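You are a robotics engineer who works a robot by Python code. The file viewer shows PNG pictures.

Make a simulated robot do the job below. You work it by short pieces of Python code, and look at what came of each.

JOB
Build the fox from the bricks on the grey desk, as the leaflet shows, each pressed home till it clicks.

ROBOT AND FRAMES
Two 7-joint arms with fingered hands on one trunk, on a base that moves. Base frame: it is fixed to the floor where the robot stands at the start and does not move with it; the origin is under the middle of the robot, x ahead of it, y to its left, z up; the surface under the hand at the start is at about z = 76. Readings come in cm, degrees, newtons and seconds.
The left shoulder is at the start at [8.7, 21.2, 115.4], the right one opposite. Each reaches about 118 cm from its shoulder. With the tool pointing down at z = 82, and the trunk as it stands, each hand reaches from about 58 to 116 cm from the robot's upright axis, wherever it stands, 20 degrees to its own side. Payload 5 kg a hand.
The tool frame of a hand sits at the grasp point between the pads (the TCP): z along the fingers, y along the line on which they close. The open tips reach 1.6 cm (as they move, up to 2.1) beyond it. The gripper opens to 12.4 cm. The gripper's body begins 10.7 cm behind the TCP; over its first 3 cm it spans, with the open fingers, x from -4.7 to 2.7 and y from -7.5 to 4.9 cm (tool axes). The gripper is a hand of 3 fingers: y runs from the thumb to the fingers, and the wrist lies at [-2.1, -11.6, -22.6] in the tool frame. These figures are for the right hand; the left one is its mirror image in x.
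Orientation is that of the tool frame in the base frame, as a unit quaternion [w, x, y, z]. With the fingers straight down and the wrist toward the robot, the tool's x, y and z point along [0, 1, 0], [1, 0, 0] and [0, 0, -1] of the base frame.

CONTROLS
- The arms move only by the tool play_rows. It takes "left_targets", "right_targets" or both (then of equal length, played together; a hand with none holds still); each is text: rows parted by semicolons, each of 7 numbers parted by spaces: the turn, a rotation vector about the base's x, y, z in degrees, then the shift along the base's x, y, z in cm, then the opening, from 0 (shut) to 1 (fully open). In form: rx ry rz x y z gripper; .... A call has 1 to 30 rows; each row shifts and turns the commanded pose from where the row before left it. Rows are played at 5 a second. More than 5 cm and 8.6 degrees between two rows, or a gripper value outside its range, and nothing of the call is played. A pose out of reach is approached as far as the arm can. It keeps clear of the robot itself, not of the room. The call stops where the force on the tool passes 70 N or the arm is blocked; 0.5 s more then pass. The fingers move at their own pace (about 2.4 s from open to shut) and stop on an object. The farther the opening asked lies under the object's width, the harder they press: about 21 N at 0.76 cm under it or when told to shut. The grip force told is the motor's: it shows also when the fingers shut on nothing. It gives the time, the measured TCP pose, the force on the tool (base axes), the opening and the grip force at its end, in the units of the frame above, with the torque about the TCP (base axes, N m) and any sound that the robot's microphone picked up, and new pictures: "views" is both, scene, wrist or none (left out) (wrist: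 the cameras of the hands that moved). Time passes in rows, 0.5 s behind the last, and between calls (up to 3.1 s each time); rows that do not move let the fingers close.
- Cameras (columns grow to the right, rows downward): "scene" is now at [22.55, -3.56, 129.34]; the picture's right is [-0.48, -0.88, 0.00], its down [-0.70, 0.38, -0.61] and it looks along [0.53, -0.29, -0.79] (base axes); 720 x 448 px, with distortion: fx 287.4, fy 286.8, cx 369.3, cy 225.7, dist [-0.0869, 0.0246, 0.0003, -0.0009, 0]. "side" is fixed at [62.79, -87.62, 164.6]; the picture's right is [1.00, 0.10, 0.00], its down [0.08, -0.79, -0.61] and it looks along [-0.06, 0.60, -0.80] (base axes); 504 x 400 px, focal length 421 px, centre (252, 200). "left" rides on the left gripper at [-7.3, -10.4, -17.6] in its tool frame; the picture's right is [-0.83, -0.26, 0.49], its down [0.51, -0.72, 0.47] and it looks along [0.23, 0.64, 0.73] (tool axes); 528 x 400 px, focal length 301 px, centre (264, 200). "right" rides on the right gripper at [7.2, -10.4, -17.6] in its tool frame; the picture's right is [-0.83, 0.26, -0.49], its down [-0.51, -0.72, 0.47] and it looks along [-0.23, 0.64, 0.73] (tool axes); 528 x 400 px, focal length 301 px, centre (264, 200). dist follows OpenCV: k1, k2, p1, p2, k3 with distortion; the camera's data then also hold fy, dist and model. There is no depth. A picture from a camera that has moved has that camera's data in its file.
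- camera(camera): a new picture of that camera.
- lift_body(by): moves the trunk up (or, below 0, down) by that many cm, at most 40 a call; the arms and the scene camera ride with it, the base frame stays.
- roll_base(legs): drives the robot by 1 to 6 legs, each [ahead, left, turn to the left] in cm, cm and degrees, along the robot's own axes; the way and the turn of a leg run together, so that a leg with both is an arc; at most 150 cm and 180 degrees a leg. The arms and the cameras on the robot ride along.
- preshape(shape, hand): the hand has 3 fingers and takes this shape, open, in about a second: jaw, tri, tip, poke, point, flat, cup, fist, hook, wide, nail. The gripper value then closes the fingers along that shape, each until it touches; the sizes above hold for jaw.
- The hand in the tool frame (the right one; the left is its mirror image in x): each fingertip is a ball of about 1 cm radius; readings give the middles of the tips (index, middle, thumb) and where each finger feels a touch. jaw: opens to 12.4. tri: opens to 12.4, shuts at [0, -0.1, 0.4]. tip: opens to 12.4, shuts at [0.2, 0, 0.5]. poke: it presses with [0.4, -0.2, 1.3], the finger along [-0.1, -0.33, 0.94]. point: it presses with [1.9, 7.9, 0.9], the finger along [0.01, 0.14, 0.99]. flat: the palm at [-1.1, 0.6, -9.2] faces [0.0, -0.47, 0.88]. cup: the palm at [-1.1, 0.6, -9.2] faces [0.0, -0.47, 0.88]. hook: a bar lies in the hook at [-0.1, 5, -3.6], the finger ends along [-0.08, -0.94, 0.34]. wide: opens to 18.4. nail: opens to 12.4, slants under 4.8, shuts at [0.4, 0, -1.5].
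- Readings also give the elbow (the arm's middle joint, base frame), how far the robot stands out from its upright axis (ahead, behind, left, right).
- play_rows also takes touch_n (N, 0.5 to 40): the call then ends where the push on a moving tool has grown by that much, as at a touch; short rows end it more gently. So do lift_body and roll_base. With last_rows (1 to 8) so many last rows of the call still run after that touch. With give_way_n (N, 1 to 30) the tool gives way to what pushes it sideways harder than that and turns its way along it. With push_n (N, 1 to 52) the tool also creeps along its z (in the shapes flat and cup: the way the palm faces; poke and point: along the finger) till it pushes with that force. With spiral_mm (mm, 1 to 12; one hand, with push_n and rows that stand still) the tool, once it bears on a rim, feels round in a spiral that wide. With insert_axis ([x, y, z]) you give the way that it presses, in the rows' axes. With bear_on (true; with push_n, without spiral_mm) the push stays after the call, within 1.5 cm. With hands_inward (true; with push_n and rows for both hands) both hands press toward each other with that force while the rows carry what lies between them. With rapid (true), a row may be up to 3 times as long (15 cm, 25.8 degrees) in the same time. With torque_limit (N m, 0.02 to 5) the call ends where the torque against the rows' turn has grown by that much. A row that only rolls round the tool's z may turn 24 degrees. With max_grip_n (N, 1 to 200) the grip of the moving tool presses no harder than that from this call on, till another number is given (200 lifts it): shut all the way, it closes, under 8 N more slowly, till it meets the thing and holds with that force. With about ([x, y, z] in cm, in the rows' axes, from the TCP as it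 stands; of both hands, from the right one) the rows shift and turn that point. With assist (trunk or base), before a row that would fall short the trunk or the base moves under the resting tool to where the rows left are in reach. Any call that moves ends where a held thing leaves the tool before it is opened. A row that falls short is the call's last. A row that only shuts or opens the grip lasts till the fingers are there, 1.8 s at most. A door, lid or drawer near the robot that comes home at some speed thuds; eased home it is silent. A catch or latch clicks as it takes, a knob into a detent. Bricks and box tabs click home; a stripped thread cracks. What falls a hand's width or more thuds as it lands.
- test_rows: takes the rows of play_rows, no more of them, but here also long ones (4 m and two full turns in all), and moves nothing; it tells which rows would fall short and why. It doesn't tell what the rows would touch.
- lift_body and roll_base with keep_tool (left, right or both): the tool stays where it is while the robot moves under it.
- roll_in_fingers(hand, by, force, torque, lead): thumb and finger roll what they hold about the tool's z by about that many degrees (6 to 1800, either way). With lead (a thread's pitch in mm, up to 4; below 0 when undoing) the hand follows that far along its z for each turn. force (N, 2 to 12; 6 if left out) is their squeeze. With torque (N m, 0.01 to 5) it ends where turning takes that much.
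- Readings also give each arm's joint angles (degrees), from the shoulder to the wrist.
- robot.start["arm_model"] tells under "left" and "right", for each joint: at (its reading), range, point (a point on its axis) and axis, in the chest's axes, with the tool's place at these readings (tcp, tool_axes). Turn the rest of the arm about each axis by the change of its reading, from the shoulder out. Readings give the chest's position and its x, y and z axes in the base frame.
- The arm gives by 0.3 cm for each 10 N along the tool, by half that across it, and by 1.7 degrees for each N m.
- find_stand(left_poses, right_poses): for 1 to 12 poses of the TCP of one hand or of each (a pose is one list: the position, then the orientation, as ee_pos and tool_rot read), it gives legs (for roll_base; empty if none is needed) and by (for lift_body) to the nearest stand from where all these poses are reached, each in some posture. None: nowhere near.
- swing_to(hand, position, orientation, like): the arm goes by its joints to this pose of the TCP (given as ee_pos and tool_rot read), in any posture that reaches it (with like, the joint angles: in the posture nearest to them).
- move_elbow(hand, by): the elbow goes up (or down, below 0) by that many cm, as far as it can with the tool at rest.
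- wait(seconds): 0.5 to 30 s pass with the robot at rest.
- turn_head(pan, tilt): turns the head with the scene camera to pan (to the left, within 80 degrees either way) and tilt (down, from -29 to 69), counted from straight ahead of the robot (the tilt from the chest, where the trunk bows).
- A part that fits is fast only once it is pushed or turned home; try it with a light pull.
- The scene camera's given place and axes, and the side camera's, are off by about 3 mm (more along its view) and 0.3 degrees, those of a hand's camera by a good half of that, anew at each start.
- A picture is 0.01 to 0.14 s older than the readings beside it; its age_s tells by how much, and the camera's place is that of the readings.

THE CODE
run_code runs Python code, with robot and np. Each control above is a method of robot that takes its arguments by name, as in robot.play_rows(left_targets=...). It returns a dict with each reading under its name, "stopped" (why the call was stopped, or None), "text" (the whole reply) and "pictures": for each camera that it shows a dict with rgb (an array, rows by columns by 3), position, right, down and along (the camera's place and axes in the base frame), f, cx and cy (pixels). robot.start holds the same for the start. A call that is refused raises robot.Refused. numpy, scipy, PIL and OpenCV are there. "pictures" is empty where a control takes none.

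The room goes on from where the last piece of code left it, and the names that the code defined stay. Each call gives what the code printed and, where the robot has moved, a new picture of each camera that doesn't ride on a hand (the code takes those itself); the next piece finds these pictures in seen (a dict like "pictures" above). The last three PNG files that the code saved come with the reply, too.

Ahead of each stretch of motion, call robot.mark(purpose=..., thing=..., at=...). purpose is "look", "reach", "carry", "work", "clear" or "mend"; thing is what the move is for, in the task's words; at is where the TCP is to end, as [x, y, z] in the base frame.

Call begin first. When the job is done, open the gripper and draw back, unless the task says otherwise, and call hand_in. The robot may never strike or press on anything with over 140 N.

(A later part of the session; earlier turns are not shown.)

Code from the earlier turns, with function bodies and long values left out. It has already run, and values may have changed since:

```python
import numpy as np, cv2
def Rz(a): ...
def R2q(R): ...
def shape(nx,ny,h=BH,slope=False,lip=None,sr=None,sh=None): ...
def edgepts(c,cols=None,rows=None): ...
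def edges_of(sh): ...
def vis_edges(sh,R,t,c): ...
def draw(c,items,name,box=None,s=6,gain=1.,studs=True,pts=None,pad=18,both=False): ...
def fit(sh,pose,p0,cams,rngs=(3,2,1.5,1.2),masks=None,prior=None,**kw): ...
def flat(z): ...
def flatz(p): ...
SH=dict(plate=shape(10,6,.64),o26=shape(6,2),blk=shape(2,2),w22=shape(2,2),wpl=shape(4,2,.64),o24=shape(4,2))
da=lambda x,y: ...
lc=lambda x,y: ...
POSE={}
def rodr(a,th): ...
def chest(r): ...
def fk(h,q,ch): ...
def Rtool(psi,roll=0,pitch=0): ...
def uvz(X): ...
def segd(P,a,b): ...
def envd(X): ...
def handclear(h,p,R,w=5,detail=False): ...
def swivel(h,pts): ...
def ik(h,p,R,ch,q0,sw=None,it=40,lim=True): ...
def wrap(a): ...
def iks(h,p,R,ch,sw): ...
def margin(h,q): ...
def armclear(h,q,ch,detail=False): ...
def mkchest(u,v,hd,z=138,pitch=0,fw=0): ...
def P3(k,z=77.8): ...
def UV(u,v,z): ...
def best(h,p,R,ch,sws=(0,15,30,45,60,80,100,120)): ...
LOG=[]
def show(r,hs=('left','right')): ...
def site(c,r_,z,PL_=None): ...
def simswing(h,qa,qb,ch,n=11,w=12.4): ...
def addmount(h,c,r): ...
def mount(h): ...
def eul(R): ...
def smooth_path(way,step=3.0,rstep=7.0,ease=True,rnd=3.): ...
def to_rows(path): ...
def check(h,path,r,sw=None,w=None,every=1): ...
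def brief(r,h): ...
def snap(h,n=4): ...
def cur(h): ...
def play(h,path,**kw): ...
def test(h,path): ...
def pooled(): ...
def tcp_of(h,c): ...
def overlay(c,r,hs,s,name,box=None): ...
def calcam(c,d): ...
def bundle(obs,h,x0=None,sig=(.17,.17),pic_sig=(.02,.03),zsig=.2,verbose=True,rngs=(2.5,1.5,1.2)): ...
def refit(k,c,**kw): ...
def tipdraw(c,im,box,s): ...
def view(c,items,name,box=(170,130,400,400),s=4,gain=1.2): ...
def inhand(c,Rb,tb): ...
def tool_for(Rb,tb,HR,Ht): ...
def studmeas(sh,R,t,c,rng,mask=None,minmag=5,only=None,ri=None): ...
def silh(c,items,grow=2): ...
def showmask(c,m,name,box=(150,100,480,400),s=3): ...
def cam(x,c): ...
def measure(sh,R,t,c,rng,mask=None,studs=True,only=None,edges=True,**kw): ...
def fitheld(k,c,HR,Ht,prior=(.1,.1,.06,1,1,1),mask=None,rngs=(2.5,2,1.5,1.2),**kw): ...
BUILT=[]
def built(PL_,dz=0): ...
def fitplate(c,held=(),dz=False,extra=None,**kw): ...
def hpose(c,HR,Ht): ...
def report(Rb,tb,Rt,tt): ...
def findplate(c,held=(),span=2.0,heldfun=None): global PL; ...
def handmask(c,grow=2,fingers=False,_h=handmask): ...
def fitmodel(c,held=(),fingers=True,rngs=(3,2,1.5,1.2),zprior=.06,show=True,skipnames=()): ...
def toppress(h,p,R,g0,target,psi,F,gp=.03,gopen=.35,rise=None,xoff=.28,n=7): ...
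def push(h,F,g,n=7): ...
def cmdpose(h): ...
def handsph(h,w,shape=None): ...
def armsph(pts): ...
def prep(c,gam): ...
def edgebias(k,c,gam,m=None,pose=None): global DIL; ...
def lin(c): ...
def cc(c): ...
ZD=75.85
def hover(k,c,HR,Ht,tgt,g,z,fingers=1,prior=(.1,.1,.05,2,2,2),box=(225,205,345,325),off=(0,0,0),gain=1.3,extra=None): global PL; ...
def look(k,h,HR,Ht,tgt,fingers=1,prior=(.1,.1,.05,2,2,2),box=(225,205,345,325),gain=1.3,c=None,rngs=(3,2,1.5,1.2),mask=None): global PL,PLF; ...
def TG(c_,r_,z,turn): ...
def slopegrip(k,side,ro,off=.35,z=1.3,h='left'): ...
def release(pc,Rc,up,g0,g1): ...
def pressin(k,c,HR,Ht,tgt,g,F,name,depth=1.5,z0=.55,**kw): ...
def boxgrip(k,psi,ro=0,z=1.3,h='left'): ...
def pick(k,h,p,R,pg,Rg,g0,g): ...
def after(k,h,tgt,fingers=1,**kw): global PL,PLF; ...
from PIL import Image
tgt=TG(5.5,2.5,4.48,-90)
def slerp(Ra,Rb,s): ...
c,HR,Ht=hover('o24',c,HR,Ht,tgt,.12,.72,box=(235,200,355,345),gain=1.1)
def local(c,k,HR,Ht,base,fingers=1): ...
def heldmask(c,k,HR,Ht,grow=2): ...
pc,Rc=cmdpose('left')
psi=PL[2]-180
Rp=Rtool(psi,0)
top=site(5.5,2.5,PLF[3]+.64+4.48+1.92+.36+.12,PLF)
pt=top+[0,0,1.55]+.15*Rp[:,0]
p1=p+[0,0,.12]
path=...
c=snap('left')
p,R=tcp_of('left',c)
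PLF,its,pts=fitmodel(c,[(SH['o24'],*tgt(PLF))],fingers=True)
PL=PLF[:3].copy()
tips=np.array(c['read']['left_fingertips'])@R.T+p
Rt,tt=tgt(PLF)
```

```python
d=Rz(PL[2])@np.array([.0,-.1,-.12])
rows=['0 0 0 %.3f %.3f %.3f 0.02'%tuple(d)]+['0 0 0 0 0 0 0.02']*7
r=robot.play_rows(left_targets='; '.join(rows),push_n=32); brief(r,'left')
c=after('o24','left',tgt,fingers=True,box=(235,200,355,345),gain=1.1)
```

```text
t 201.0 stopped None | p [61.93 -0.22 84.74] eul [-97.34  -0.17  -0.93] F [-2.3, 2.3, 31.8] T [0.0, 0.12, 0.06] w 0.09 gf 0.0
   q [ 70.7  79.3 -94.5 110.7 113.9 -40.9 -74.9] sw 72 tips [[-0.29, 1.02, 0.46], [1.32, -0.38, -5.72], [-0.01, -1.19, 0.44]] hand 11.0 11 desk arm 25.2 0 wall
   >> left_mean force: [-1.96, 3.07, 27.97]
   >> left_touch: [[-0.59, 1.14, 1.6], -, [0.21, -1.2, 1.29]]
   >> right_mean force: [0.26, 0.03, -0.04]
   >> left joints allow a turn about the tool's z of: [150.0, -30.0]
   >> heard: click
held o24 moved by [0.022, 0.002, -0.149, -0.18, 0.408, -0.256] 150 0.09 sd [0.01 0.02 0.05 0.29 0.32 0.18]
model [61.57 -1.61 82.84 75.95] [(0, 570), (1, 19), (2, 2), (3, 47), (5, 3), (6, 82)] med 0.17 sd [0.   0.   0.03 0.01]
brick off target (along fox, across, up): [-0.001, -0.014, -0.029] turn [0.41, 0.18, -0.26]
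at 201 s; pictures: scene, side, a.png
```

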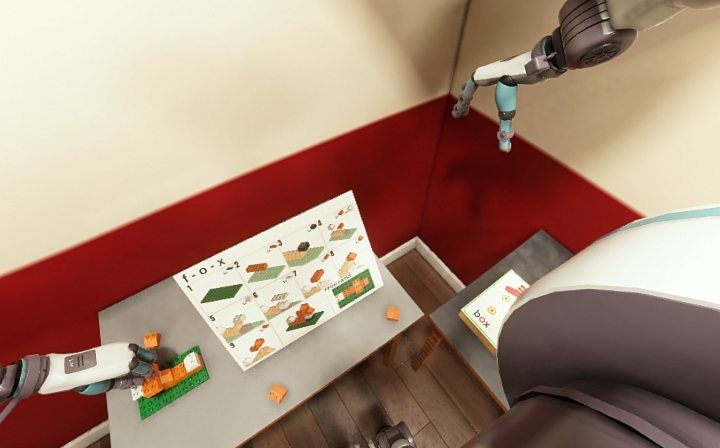

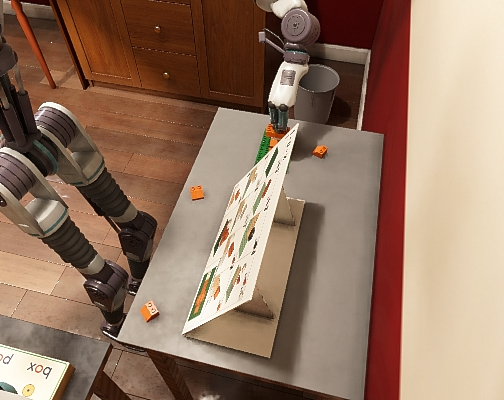

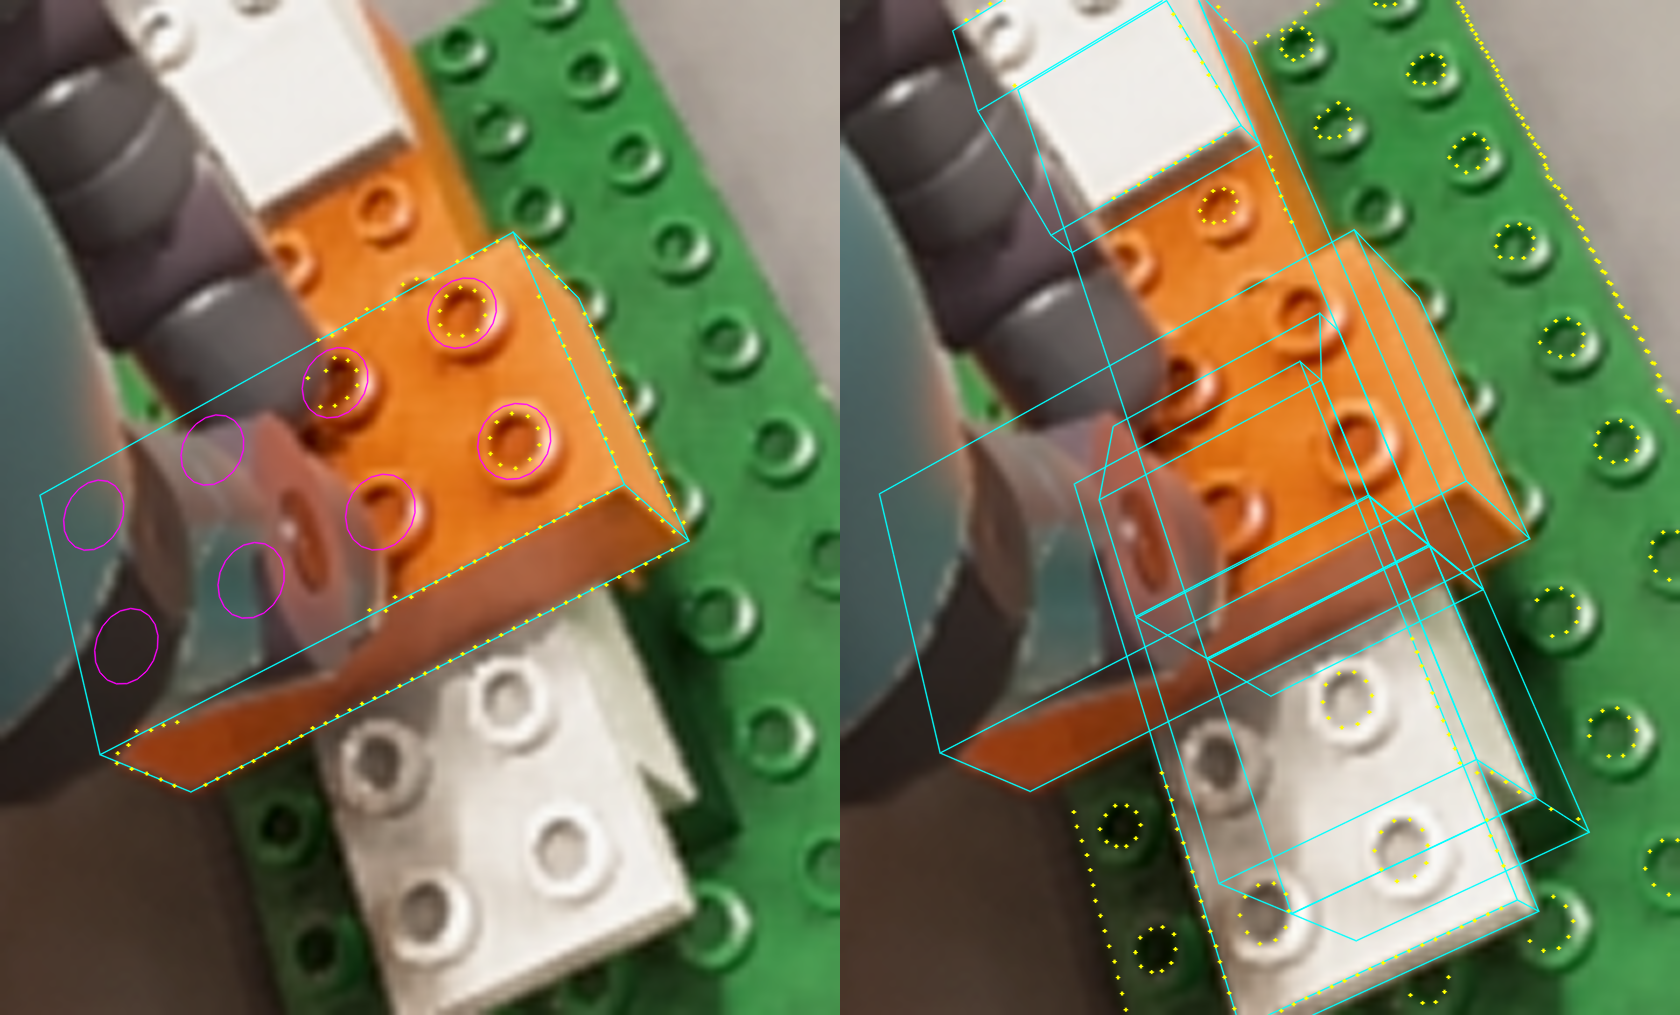

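```python
BUILT.append(('o24',5.5,2.5,4.48,-90))
print(SH['slC']['F'])
pc,Rc=cmdpose('left'); p,R=cur('left')
pg,Rg=slopegrip('slC',-1,-12,off=.12,z=1.27); print(pg,uvz(pg),eul(Rg))
def Rs(s): 
    e0,e1=eul(Rc),eul(Rg); return Rtool(e0[0]+(e1[0]-e0[0])*s,e0[1]+(e1[1]-e0[1])*s,e0[2]+(e1[2]-e0[2])*s)
way=[(p+[0,0,.3],Rc,.02),(p+[0,0,2.4]+(pg-p)*[.12,.12,0],Rs(.1),.08),(np.r_[(p*.45+pg*.55)[:2],86.5]+[0,1.5,0],Rs(.55),.25),(pg+[0,0,6]-(pg-p)*[.08,.08,0],Rs(.95),.38),(pg+[0,0,3.4],Rg,.38)]
path=[(pc,Rc,.02),(pc*.4+p*.6,Rc,.02)]+smooth_path(way,step=2.2,rstep=8,rnd=3)
print(len(path)); check('left',path,LOG[-1],every=2); test('left',path)
check('left',[(pg,Rg,.38)],LOG[-1])
```

```text
[(array([[-1.59, -1.59,  0.  ],
       [ 1.59, -1.59,  0.  ],
       [ 1.59, -1.59,  0.62],
       [ 0.  , -1.59,  1.92],
       [-1.59, -1.59,  1.92]]), array([ 0., -1.,  0.])), (array([[-1.59,  1.59,  0.  ],
       [ 1.59,  1.59,  0.  ],
       [ 1.59,  1.59,  0.62],
       [ 0.  ,  1.59,  1.92],
       [-1.59,  1.59,  1.92]]), array([0., 1., 0.])), (array([[-1.59, -1.59,  0.  ],
       [ 1.59, -1.59,  0.  ],
       [ 1.59,  1.59,  0.  ],
       [-1.59,  1.59,  0.  ]]), array([ 0.,  0., -1.])), (array([[ 1.59, -1.59,  0.  ],
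       [ 1.59, -1.59,  0.62],
       [ 1.59,  1.59,  0.62],
       [ 1.59,  1.59,  0.  ]]), array([ 1.,  0., -0.])), (array([[ 1.59, -1.59,  0.62],
       [ 0.  , -1.59,  1.92],
       [ 0.  ,  1.59,  1.92],
       [ 1.59,  1.59,  0.62]]), array([0.63, 0.  , 0.77])), (array([[ 0.  , -1.59,  1.92],
       [-1.59, -1.59,  1.92],
       [-1.59,  1.59,  1.92],
       [ 0.  ,  1.59,  1.92]]), array([0., 0., 1.])), (array([[-1.59, -1.59,  1.92],
       [-1.59, -1.59,  0.  ],
       [-1.59,  1.59,  0.  ],
       [-1.59,  1.59,  1.92]]), array([-1.,  0., -0.]))]
[74.08 -1.14 77.49] [73.51  9.24 77.49] [ 59.81 -12.    -0.  ]
26
0 [61.3  8.6 83.4] [-97.  -0.  -1.] g0.02 True [ 67  79 -91 110 113 -40 -75] sw72 hand 9.7 11 desk arm 25.4 0 wall
2 [61.3  8.6 85. ] [-97.  -0.  -1.] g0.02 True [ 71  80 -95 111 114 -41 -75] sw72 hand 11.3 11 desk arm 25.4 0 wall
4 [61.8  8.6 85.8] [-92.  -1.  -1.] g0.04 True [ 72  81 -95 112 112 -38 -69] sw72 hand 11.5 10 leaflet arm 25.9 0 wall
6 [63.1  8.8 86.9] [-77.  -2.  -1.] g0.09 True [ 70  83 -93 115 105 -31 -50] sw72 hand 11.9 10 leaflet arm 27.4 0 wall
8 [64.2  9.2 87. ] [-62.  -3.  -1.] g0.13 True [ 62  84 -85 117  89 -25 -24] sw72 hand 12.9 6 leaflet arm 29.1 0 wall
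10 [65.4  9.6 86.8] [-46.  -4.  -1.] g0.17 True [ 54  85 -79 119  62 -23  14] sw72 hand 13.2 11 desk arm 29.1 0 leaflet
12 [66.5 10.  86.7] [-30.  -5.  -1.] g0.20 True [ 56  84 -81 121  38 -28  50] sw72 hand 13.0 11 desk arm 28.1 0 leaflet
14 [67.6 10.3 86.5] [-14.  -6.  -1.] g0.24 True [ 64  83 -91 123  24 -38  76] sw72 hand 12.8 11 desk arm 26.3 0 leaflet
16 [68.8 10.2 85.9] [ 2. -8. -1.] g0.28 True [  73   80 -101  124   17  -49   97] sw72 hand 12.2 11 desk arm 23.6 0 leaflet
18 [70.   9.9 85.1] [18. -9. -1.] g0.31 True [  79   75 -108  124   16  -61  115] sw72 hand 9.5 8 leaflet arm 20.1 0 leaflet
20 [71.2  9.5 84.4] [ 34. -10.  -1.] g0.34 True [  83   69 -113  122   20  -72  130] sw72 hand 6.1 9 leaflet arm 16.3 0 leaflet
22 [72.4  9.3 83.1] [ 49. -11.  -0.] g0.37 True [  85   63 -115  119   26  -80  145] sw72 hand 4.0 9 leaflet arm 12.1 0 leaflet
24 [73.4  9.2 81.2] [ 59. -12.  -0.] g0.38 True [  84   59 -115  115   30  -84  153] sw72 hand 4.6 9 leaflet arm 9.3 0 leaflet
25 [73.5  9.2 80.9] [ 60. -12.   0.] g0.38 True [  84   59 -115  114   31  -84  154] sw72 hand 4.9 9 leaflet arm 9.0 0 leaflet
every row is in reach
left fingertips at the last pose, as now bent (base frame): [[75.0, -0.5, 80.5], [71.8, -0.3, 86.3], [73.6, -2.2, 80.6]]
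0 [73.5  9.2 77.5] [ 60. -12.  -0.] g0.38 True [  79   57 -113  111   29  -82  154] sw72 hand 3.8 11 desk arm 8.3 0 leaflet
at 201 s; pictures: scene, side
```

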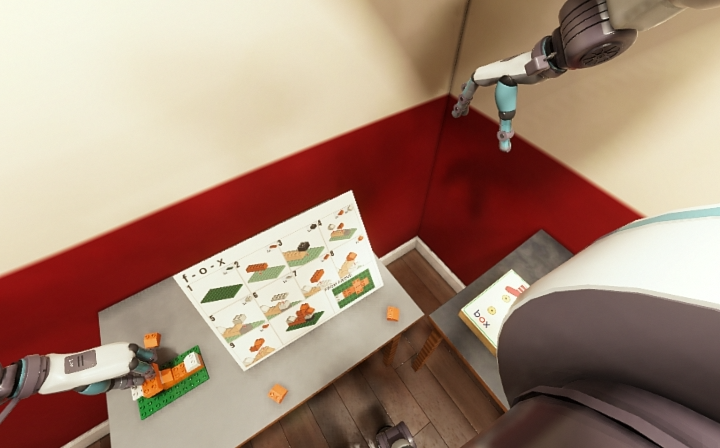

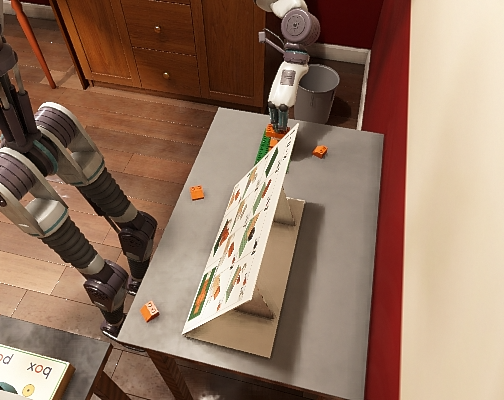

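```python
pg,Rg=slopegrip('slC',-1,-15,off=.12,z=1.27)
way=[(p+[0,0,.3],Rc,.02),(p+[0,0,2.4]+(pg-p)*[.12,.12,0],Rs(.1),.08),(np.r_[(p*.45+pg*.55)[:2],86.3]+[0,2.2,0],Rs(.58),.25),(pg+[0,1.2,5.6]-(pg-p)*[.08,.08,0],Rs(.95),.38),(pg+[0,0,3.4],Rg,.38)]
path=[(pc,Rc,.02),(pc*.4+p*.6,Rc,.02)]+smooth_path(way,step=2.2,rstep=8,rnd=3)
mh=min(handclear('left',a,b,12.4*g) for a,b,g in path); print(len(path),mh); check('left',path[-8:],LOG[-1],every=2)
if mh>4.4:
    robot.mark(purpose='reach',thing='orange slope for the nose',at=pg.round(1).tolist())
    r=play('left',path)
    c=snap('left'); p,R=tcp_of('left',c)
    POSE['slC']=refit('slC',c,masks=[handmask(c,fingers=True)],rngs=(5,3,2,1.5,1.2))
    view(c,[(SH['slC'],*flat(ZD)(POSE['slC']))],'a.png',box=(190,190,340,340),s=6,gain=1.1)
```

```text
26 4.648597520840097
0 [69.6 10.8 85. ] [ 18. -11.  -1.] g0.30 True [  73   77 -103  124   15  -58  114] sw72 hand 11.3 8 leaflet arm 21.9 0 leaflet
2 [70.9 10.6 84.1] [ 34. -13.  -1.] g0.34 True [  79   72 -109  122   17  -69  131] sw72 hand 7.9 9 leaflet arm 18.0 0 leaflet
4 [72.2 10.2 82.9] [ 49. -14.  -0.] g0.37 True [  82   66 -113  119   22  -78  145] sw72 hand 5.3 9 leaflet arm 13.8 0 leaflet
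6 [73.3  9.4 81.2] [ 59. -15.  -0.] g0.38 True [  83   61 -114  116   27  -83  155] sw72 hand 4.6 9 leaflet arm 10.2 0 leaflet
7 [73.5  9.2 80.9] [ 60. -15.   0.] g0.38 True [  83   60 -114  115   27  -83  156] sw72 hand 4.7 9 leaflet arm 9.7 0 leaflet
t 206.3 stopped None | p [74.17 -1.13 80.97] eul [ 59.65 -14.9    0.49] F [-0.7, 0.1, 1.7] T [0.03, -0.01, 0.02] w 4.52 gf 0.0
   q [ 57.1  62.  -82.9 115.3  21.1 -88.4 143.5] sw 87 tips [[-0.17, 3.32, 0.48], [1.31, -0.41, -5.65], [0.01, -3.45, 0.41]] hand 4.9 9 leaflet arm 9.9 0 leaflet
   >> left joints allow a turn about the tool's z of: [360.0, -60.0]
slC [ 74.2   -1.28 149.37] was [ 74.19  -1.27 149.81] 96 0.15 [0.01 0.01 0.38]
at 206 s; pictures: scene, side, a.png
```

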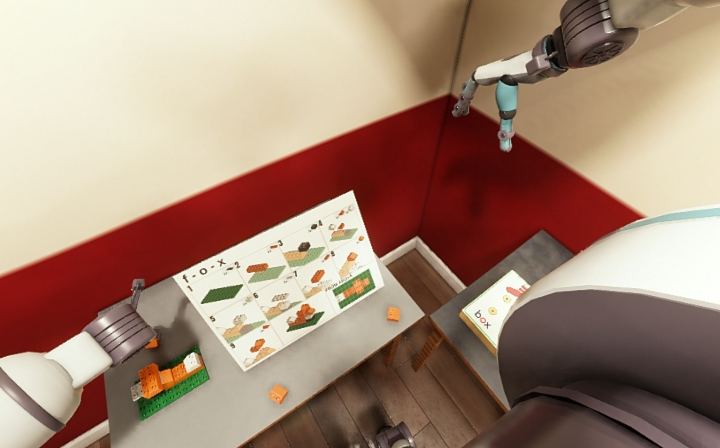

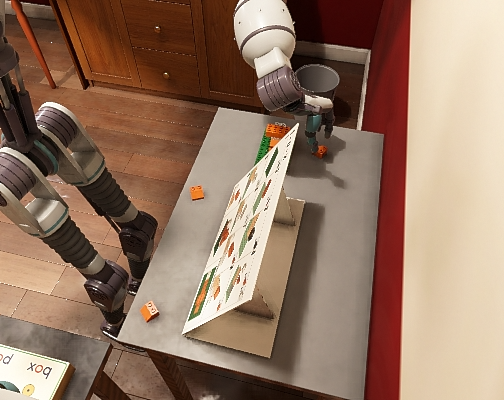

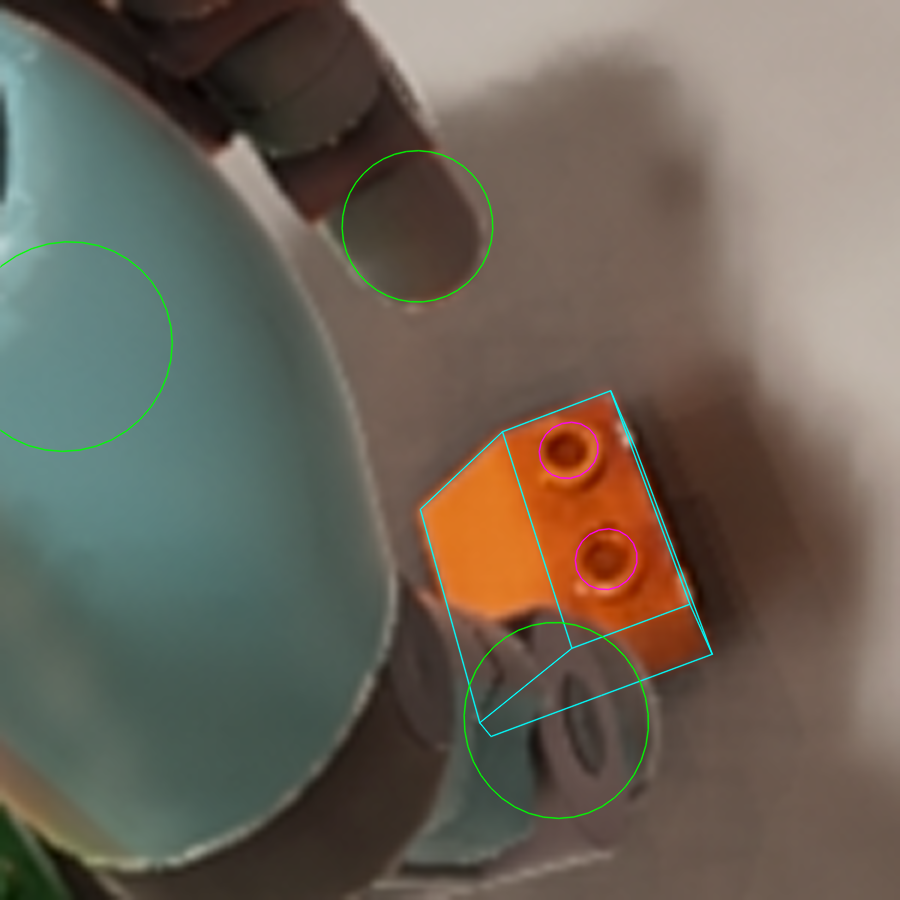

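```python
pg,Rg=slopegrip('slC',-1,-15,off=.15,z=1.27)
r,c,p,R,HR,Ht=pick('slC','left',p,R,pg,Rg,.38,.12)
tgt=TG(7.5,2.5,4.48,0)
Rt,tt=tgt(PLF); pF,RF=tool_for(Rt,tt,HR,Ht); print(pF,eul(RF))
print('tips in brick frame',(np.array(c['read']['left_fingertips'])-Ht)@HR)
```

```text
t 208.7 stopped None | p [74.15 -1.36 77.6 ] eul [ 59.22 -15.06   0.15] F [-0.9, -0.3, 2.5] T [-0.09, 0.03, 0.03] w 2.68 gf 21.3
   q [ 55.9  60.2 -84.6 112.1  18.7 -86.2 144.8] sw 86 tips [[-0.21, 2.04, 0.45], [1.23, -0.43, -6.4], [-0.06, -2.55, 0.19]] hand 3.9 11 desk arm 9.1 0 leaflet
   >> left_touch: [[-0.2, 1.46, 0.48], -, [0.15, -1.83, 0.46]]
   >> left joints allow a turn about the tool's z of: [360.0, -60.0]
[74.04 -1.24 77.65] [74.1  -1.16 77.47] [ 59.27 -15.01   0.04]
slC [ 74.17  -1.39 148.56] was [ 74.2   -1.28 149.37] 103 0.2 [0.01 0.01 0.34]
[ 0.28 -0.06  1.78]
held slC moved by [-0.016, 0.113, 0.205, 0.143, -0.378, 0.5] 81 0.19 sd [0.01 0.05 0.09 0.56 0.8  0.45]
[62.25  3.34 82.86] [ -6.45 -15.01   0.04]
tips in brick frame [[-0.1  -2.1   1.41]
 [ 3.03  0.4   7.66]
 [ 0.05  2.49  1.63]]
at 209 s; pictures: scene, side, b.png
```

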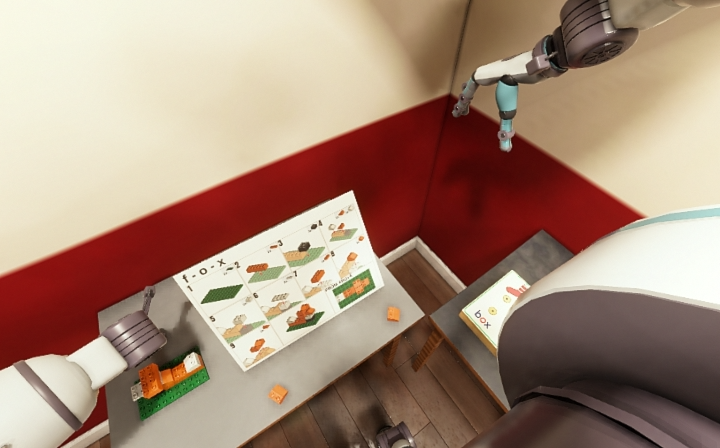

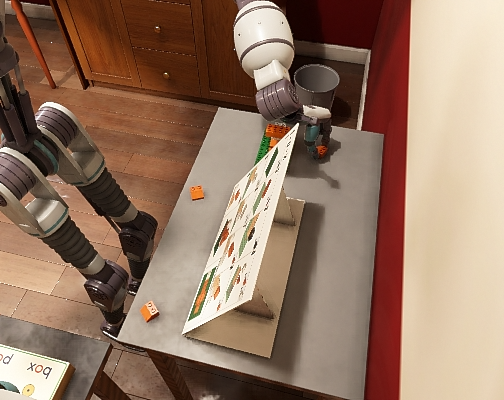

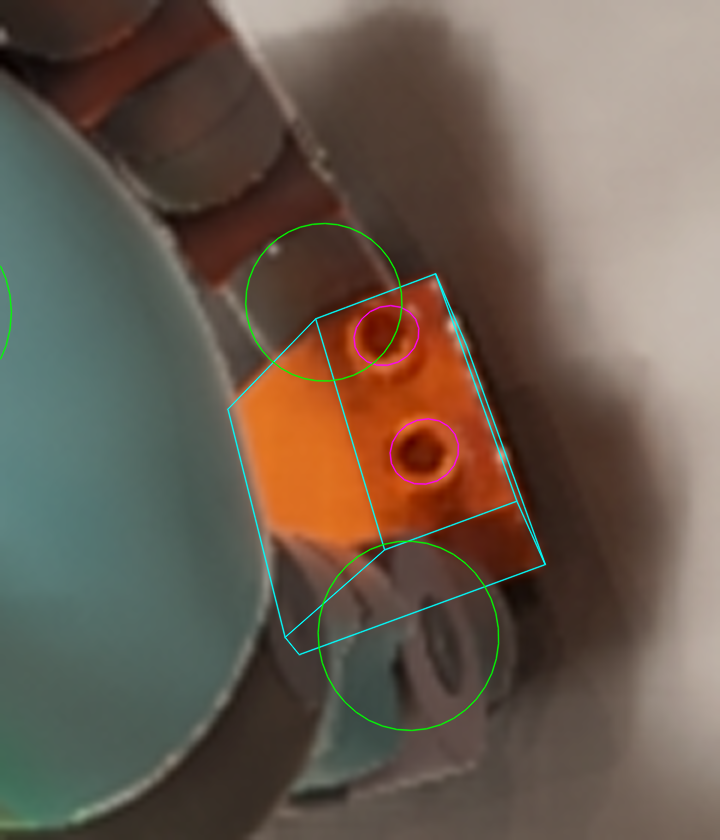

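```python
HR,Ht,_=fitheld('slC',c,HR,Ht,prior=(.15,.15,.15,1,1,2)); print(Ht)
Rt,tt=tgt(PLF); pF,RF=tool_for(Rt,tt,HR,Ht); e1=Rz(PL[2])[:,0]
way=[(p,R,.12),(np.r_[p[:2]+(pF-p)[:2]*.06+[0,.6],82.5],slerp(R,RF,.14),.12),(np.r_[pF[:2]-(pF-p)[:2]*.3+[0,1.6],pF[2]+3.2],slerp(R,RF,.85),.12),(pF+[0,0,2.3]+.4*e1,RF,.12)]
path=smooth_path(way,step=2.0,rstep=6,rnd=3); print(len(path))
mh=min(handclear('left',a,b,3.2) for a,b,g in path[2:]); print(mh)
for a,b,g in path[-9:]: print((Rz(PL[2]).T@(a+b@Ht-tt)).round(1),end=' ')
robot.mark(purpose='carry',thing='orange slope for the nose',at=pF.round(1).tolist())
if mh>3.8:
    r=play('left',path)
    c,HR,Ht=look('slC','left',HR,Ht,tgt,box=(225,205,345,335),gain=1.1,prior=(.15,.15,.08,4,4,4),rngs=(4,3,2,1.5,1.2)); print(Ht)
```

```text
held slC moved by [-0.014, 0.089, 0.162, 0.007, -0.263, 0.466] 81 0.19 sd [0.01 0.05 0.08 0.49 0.65 0.45]
[ 0.23 -0.15  1.63]
16
4.749394170502333
[-1.2 -8.4  1.1] [-0.8 -7.4  1.6] [-0.4 -6.4  2. ] [-0.  -5.3  2.4] [ 0.3 -4.2  2.8] [ 0.5 -2.7  2.8] [ 0.5 -1.3  2.6] [ 0.4 -0.3  2.4] [ 0.4 -0.   2.3] t 212.1 stopped None | p [62.59  3.69 84.81] eul [ -6.89 -15.44  -0.44] F [0.4, -0.6, 0.2] T [0.01, -0.02, -0.03] w 2.5 gf 9.7
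   q [ 54.5  89.4 -89.7 125.7   8.6 -29.   98.2] sw 62 tips [[-0.21, 2.04, 0.45], [1.34, -0.23, -7.15], [-0.06, -2.5, 0.37]] hand 11.1 11 desk arm 27.0 0 desk
   >> left_touch: [[-0.23, 1.52, 0.52], -, [-0.15, -1.65, 0.4]]
   >> left joints allow a turn about the tool's z of: [20.0, -120.0]
held slC moved by [-0.019, 0.028, -0.023, 0.339, -0.441, 0.191] 84 0.1 sd [0.01 0.04 0.07 0.53 0.69 0.44]
model [61.51 -1.62 82.84 75.85] [(0, 504), (1, 77), (2, 2), (3, 96), (4, 25), (5, 1), (6, 6), (7, 198)] med 0.11 sd [0.   0.   0.02 0.01]
brick off target (along fox, across, up): [0.391, -0.054, 2.202] turn [-0.06, -0.47, 0.27]
[ 0.23 -0.19  1.65]
at 212 s; pictures: scene, side, a.png
```

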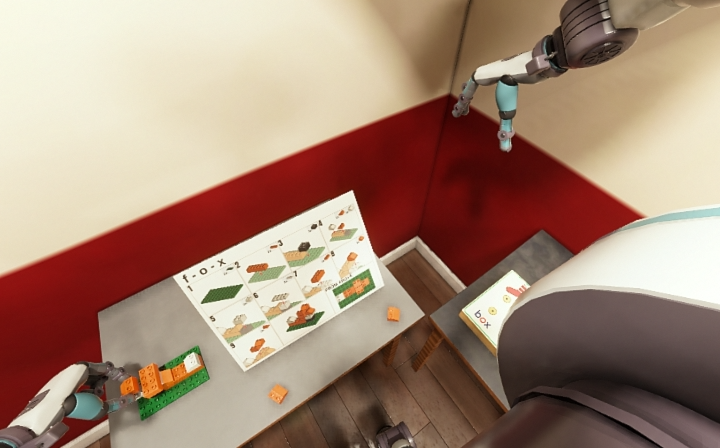

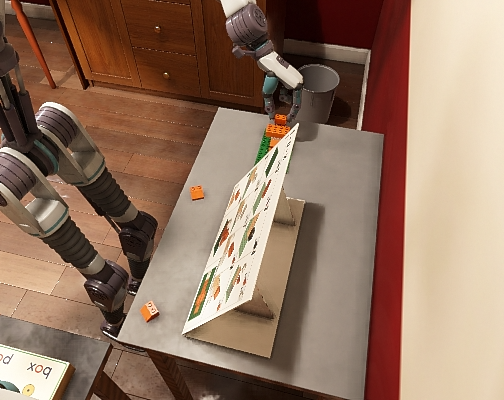

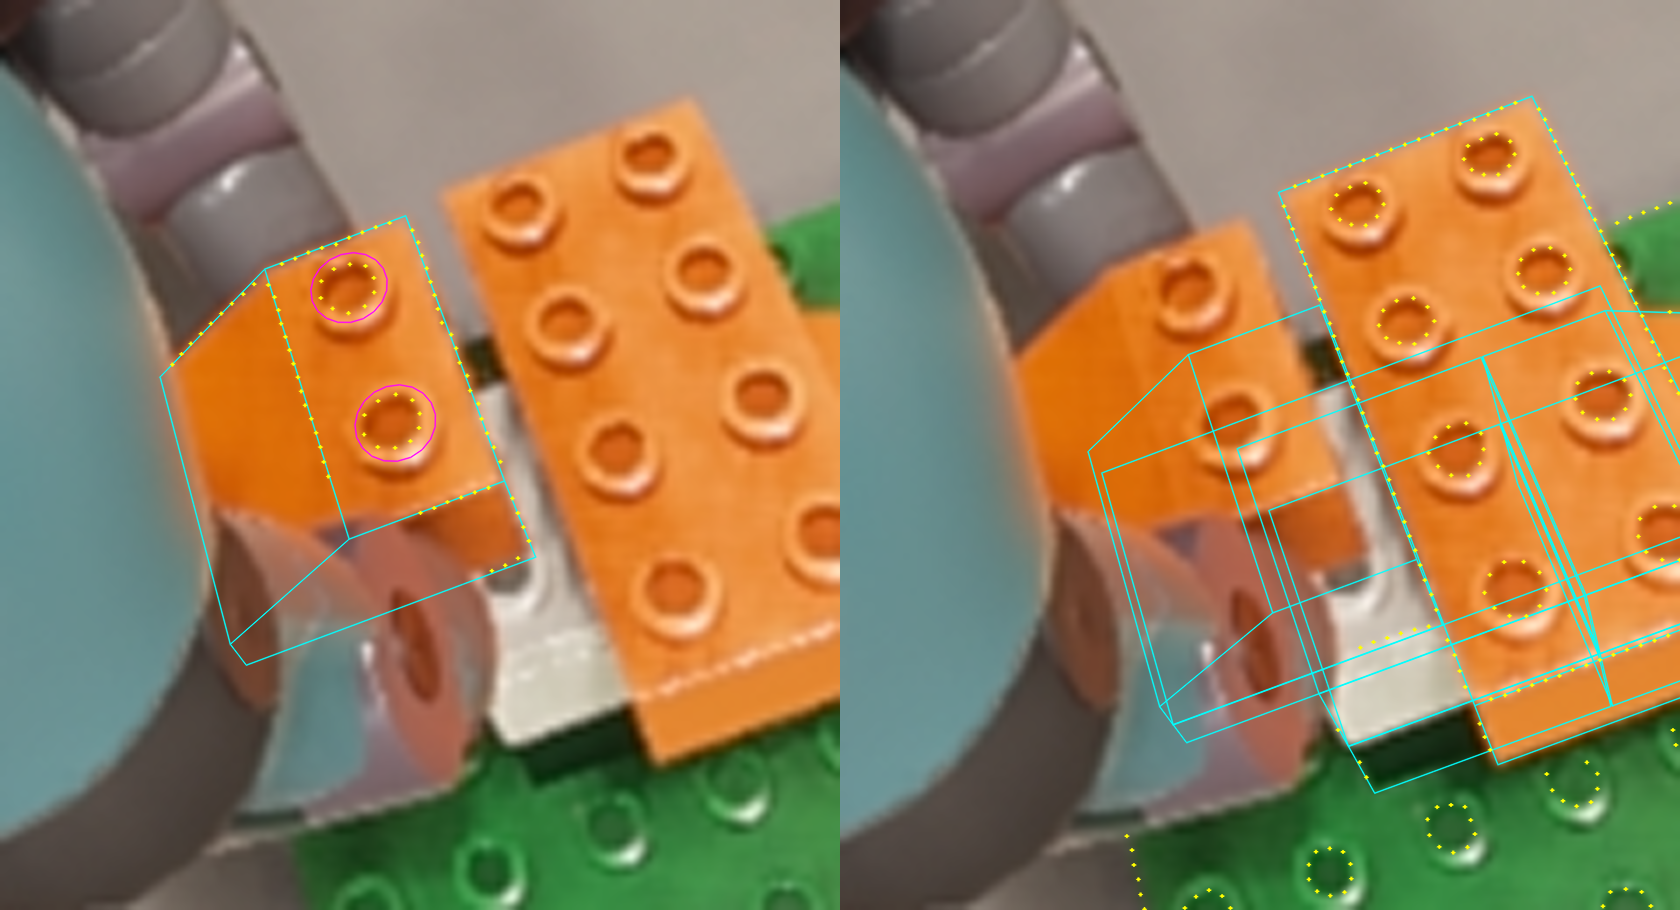

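```python
e1=Rz(PL[2])[:,0]
c,HR,Ht=hover('slC',c,HR,Ht,tgt,.12,.72,box=(225,205,345,335),gain=1.1,off=.13*e1); print(Ht)
```

```text
t 213.2 stopped None | p [62.56  3.43 83.35] eul [ -7.2  -15.8   -0.02] F [0.8, 0.6, 0.8] T [0.01, -0.01, 0.02] w 2.5 gf 9.5
   q [ 53.6  88.1 -90.  124.2   6.9 -28.   99.5] sw 61 tips [[-0.21, 2.04, 0.45], [1.34, -0.23, -7.15], [-0.06, -2.5, 0.37]] hand 9.6 11 desk arm 25.6 0 desk
   >> left_touch: [[-0.21, 1.48, 0.45], -, [-0.16, -1.68, 0.39]]
   >> left joints allow a turn about the tool's z of: [20.0, -120.0]
held slC moved by [0.021, -0.007, -0.012, 0.355, -0.246, -0.141] 82 0.07 sd [0.01 0.03 0.05 0.49 0.69 0.38]
model [61.65 -1.68 82.99 75.9 ] [(0, 507), (1, 79), (3, 98), (4, 26), (7, 174)] med 0.10 sd [0.   0.   0.02 0.01]
brick off target (along fox, across, up): [0.126, 0.014, 0.727] turn [0.62, -0.12, -0.39]
[ 0.26 -0.19  1.66]
at 213 s; pictures: scene, side, a.png
```

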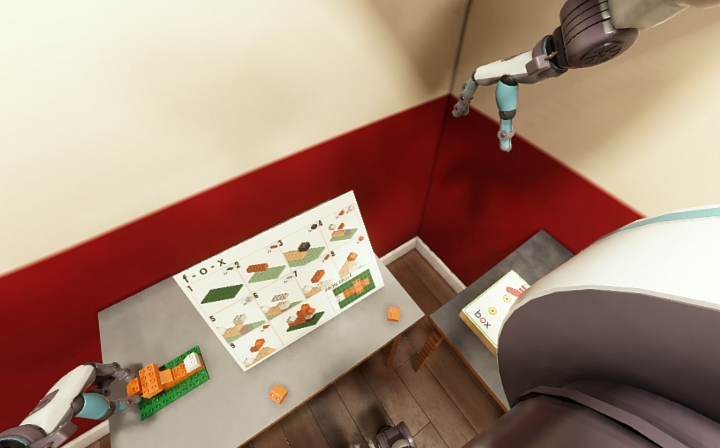

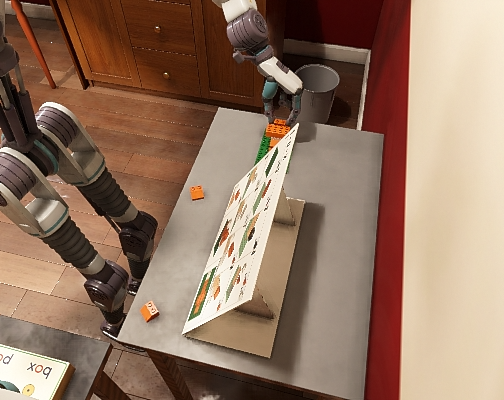

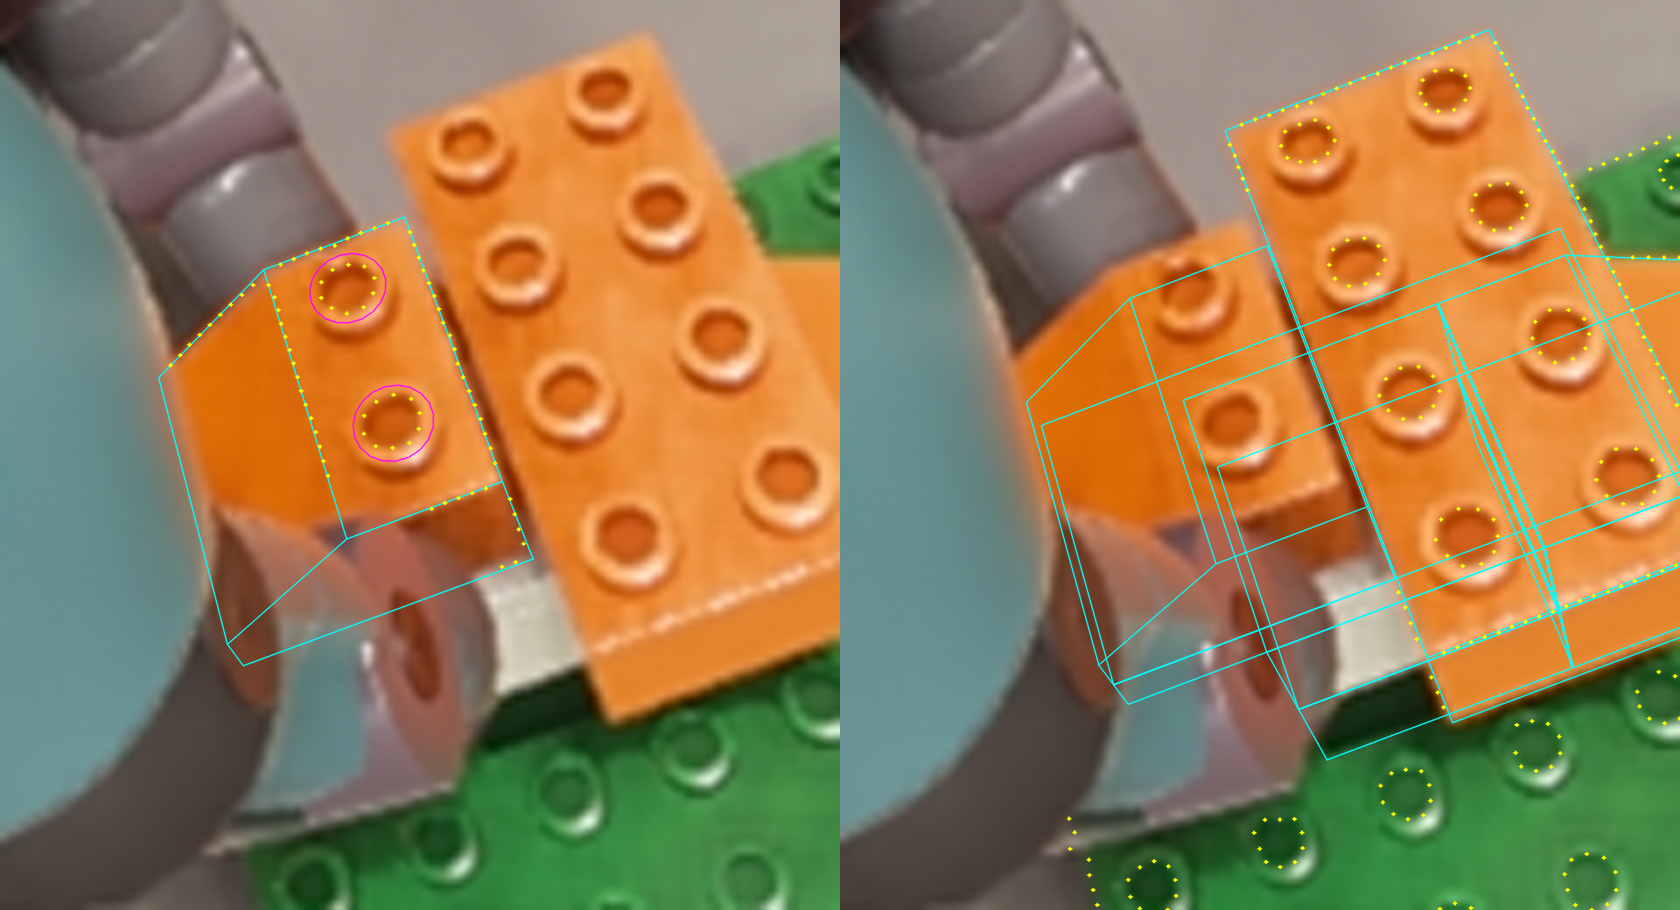

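```python
r,path=pressin('slC',c,HR,Ht,tgt,.12,22,'orange slope for the nose',depth=.95,max_grip_n=200)
c=after('slC','left',tgt,box=(225,205,345,335),gain=1.1)
```

```text
shift [-0.01 -0.12 -0.73]
t 215.5 stopped stopped in row 9 (left hand): the force on the tool changed by as much as was asked; the commanded pose now lies on the row's line, as far along as the tool got | p [62.54  3.29 82.99] eul [ -6.83 -16.1   -0.31] F [0.4, -0.2, 2.5] T [-0.01, 0.03, -0.02] w 2.56 gf 21.3
   q [ 52.7  87.7 -89.8 124.    4.2 -28.2 102.2] sw 61 tips [[-0.21, 2.04, 0.45], [1.34, -0.23, -7.15], [-0.06, -2.46, 0.29]] hand 9.3 11 desk arm 25.0 0 desk
   >> left_touch: [[-0.19, 1.49, 0.49], -, [-0.12, -1.7, 0.38]]
   >> left joints allow a turn about the tool's z of: [20.0, -120.0]
   >> stopped in row 9 (left hand): the force on the tool changed by as much as was asked; the commanded pose now lies on the row's line, as far along as the tool got
held slC moved by [-0.001, 0.021, 0.245, 1.092, -1.142, 0.387] 78 0.09 sd [0.01 0.06 0.09 0.56 0.7  0.47]
model [61.66 -1.69 82.41 75.76] [(0, 510), (1, 79), (2, 1), (3, 100), (4, 27), (7, 174)] med 0.10 sd [0.   0.   0.02 0.01]
brick off target (along fox, across, up): [0.023, 0.044, 0.365] turn [1.09, -1.14, 0.39]
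at 216 s; pictures: scene, side, a.png
```

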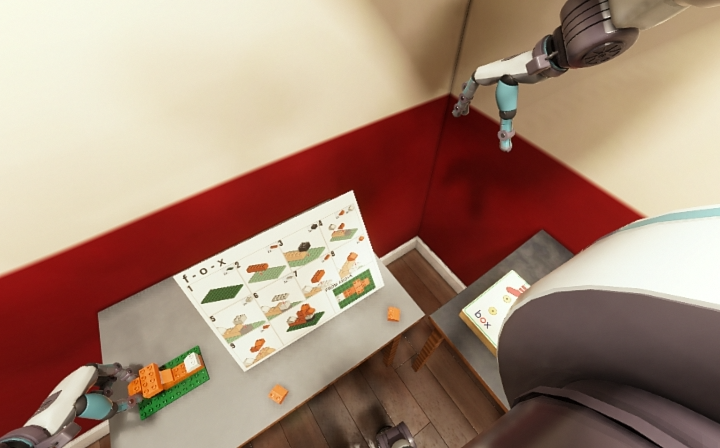

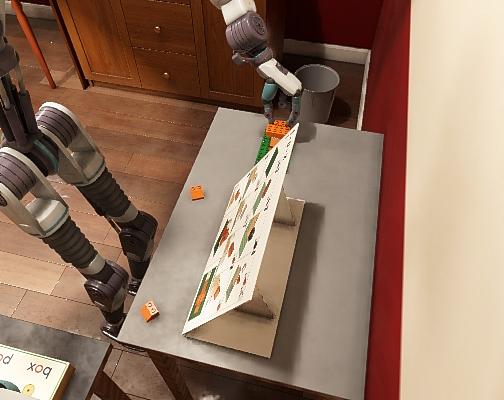

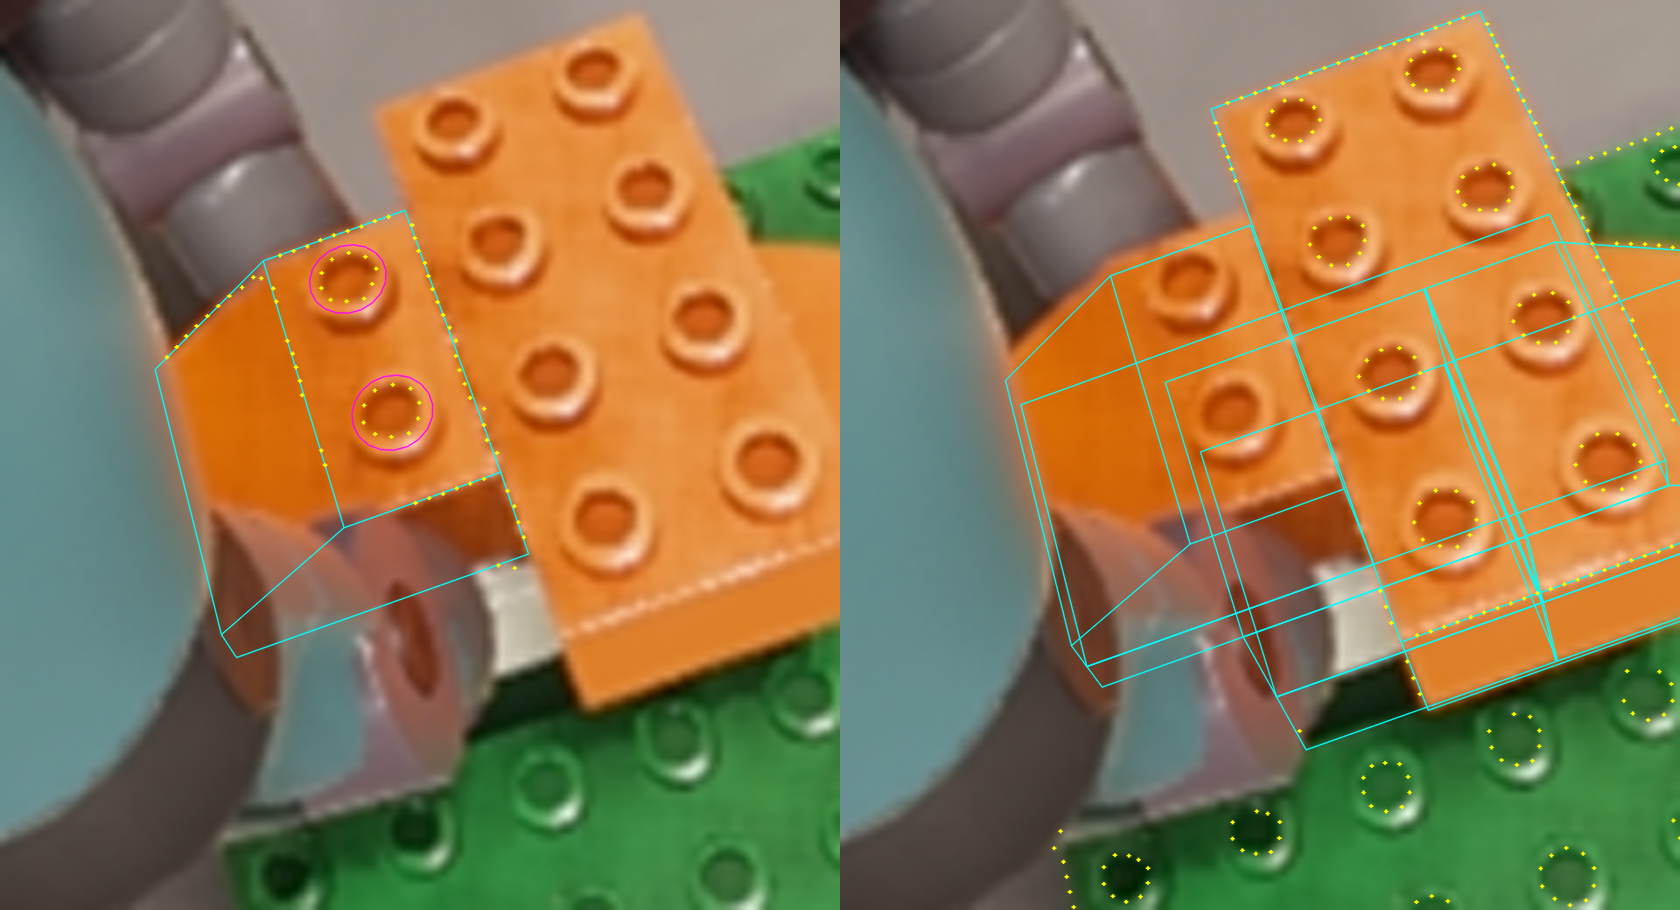

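```python
c=snap('left',n=8)
Rt,tt=tgt(PLF)
HR2,Ht2,inf=fitheld('slC',c,*inhand(c,Rt,tt+[0,0,.37]),prior=(.1,.1,.02,3,3,3),rngs=(2,1.5,1.2)); report(*hpose(c,HR2,Ht2),Rt,tt); print(Ht2,Ht)
pp,tb=local(c,'slC',HR2,Ht2,'o24')
m=handmask(c,fingers=True)
for zz in (.2,.3,.38,.46):
    q_,inf=fit(SH['slC'],flat(tt[2]+zz),np.r_[tt[:2],PLF[2]],[cc(c)],rngs=(2,1.5,1.2),masks=[m]); print(zz,(Rz(PLF[2]).T@np.r_[q_[:2]-tt[:2],0]).round(3),round(q_[2]-PLF[2],2),inf['n'],inf['med'])
box=(250,215,330,315); s=12
Image.fromarray(np.clip(c['rgb']*1.05,0,255).astype(np.uint8)).crop(box).resize(((box[2]-box[0])*s,(box[3]-box[1])*s),Image.BICUBIC).save('a.png')
for L in LOG[-8:]: print(L['t'],L['left_ee_pos'],L['left_contact_force'],L.get('heard'))
```

```text
held slC moved by [-0.001, 0.025, 0.001, 1.138, -1.148, 0.394] 77 0.1 sd [0.01 0.01 0.02 0.43 0.69 0.47]
brick off target (along fox, across, up): [0.023, 0.049, 0.372] turn [1.14, -1.15, 0.39]
[ 0.26 -0.15  1.57] [ 0.26 -0.19  1.66]
o24 local offset along,across [ 0.   -0.01] yaw -0.21 196 0.1 [0.  0.  0.1]
0.2 [ 0.   -0.08  0.  ] 0.18 51 0.12
0.3 [-0.   -0.03  0.  ] 0.24 51 0.11
0.38 [-0.    0.02  0.  ] 0.33 52 0.11
0.46 [-0.    0.06  0.  ] 0.38 52 0.12
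194.3 [61.94, -0.3, 83.06] [-1.2, 1.7, 24.0] None
198.8 [61.84, -0.08, 85.22] [0.3, -0.8, 0.1] None
201.0 [61.93, -0.22, 84.74] [-2.3, 2.3, 31.8] click
206.3 [74.17, -1.13, 80.97] [-0.7, 0.1, 1.7] None
208.7 [74.15, -1.36, 77.6] [-0.9, -0.3, 2.5] None
212.1 [62.59, 3.69, 84.81] [0.4, -0.6, 0.2] None
213.2 [62.56, 3.43, 83.35] [0.8, 0.6, 0.8] None
215.5 [62.54, 3.29, 82.99] [0.4, -0.2, 2.5] None
at 216 s; pictures: a.png
```

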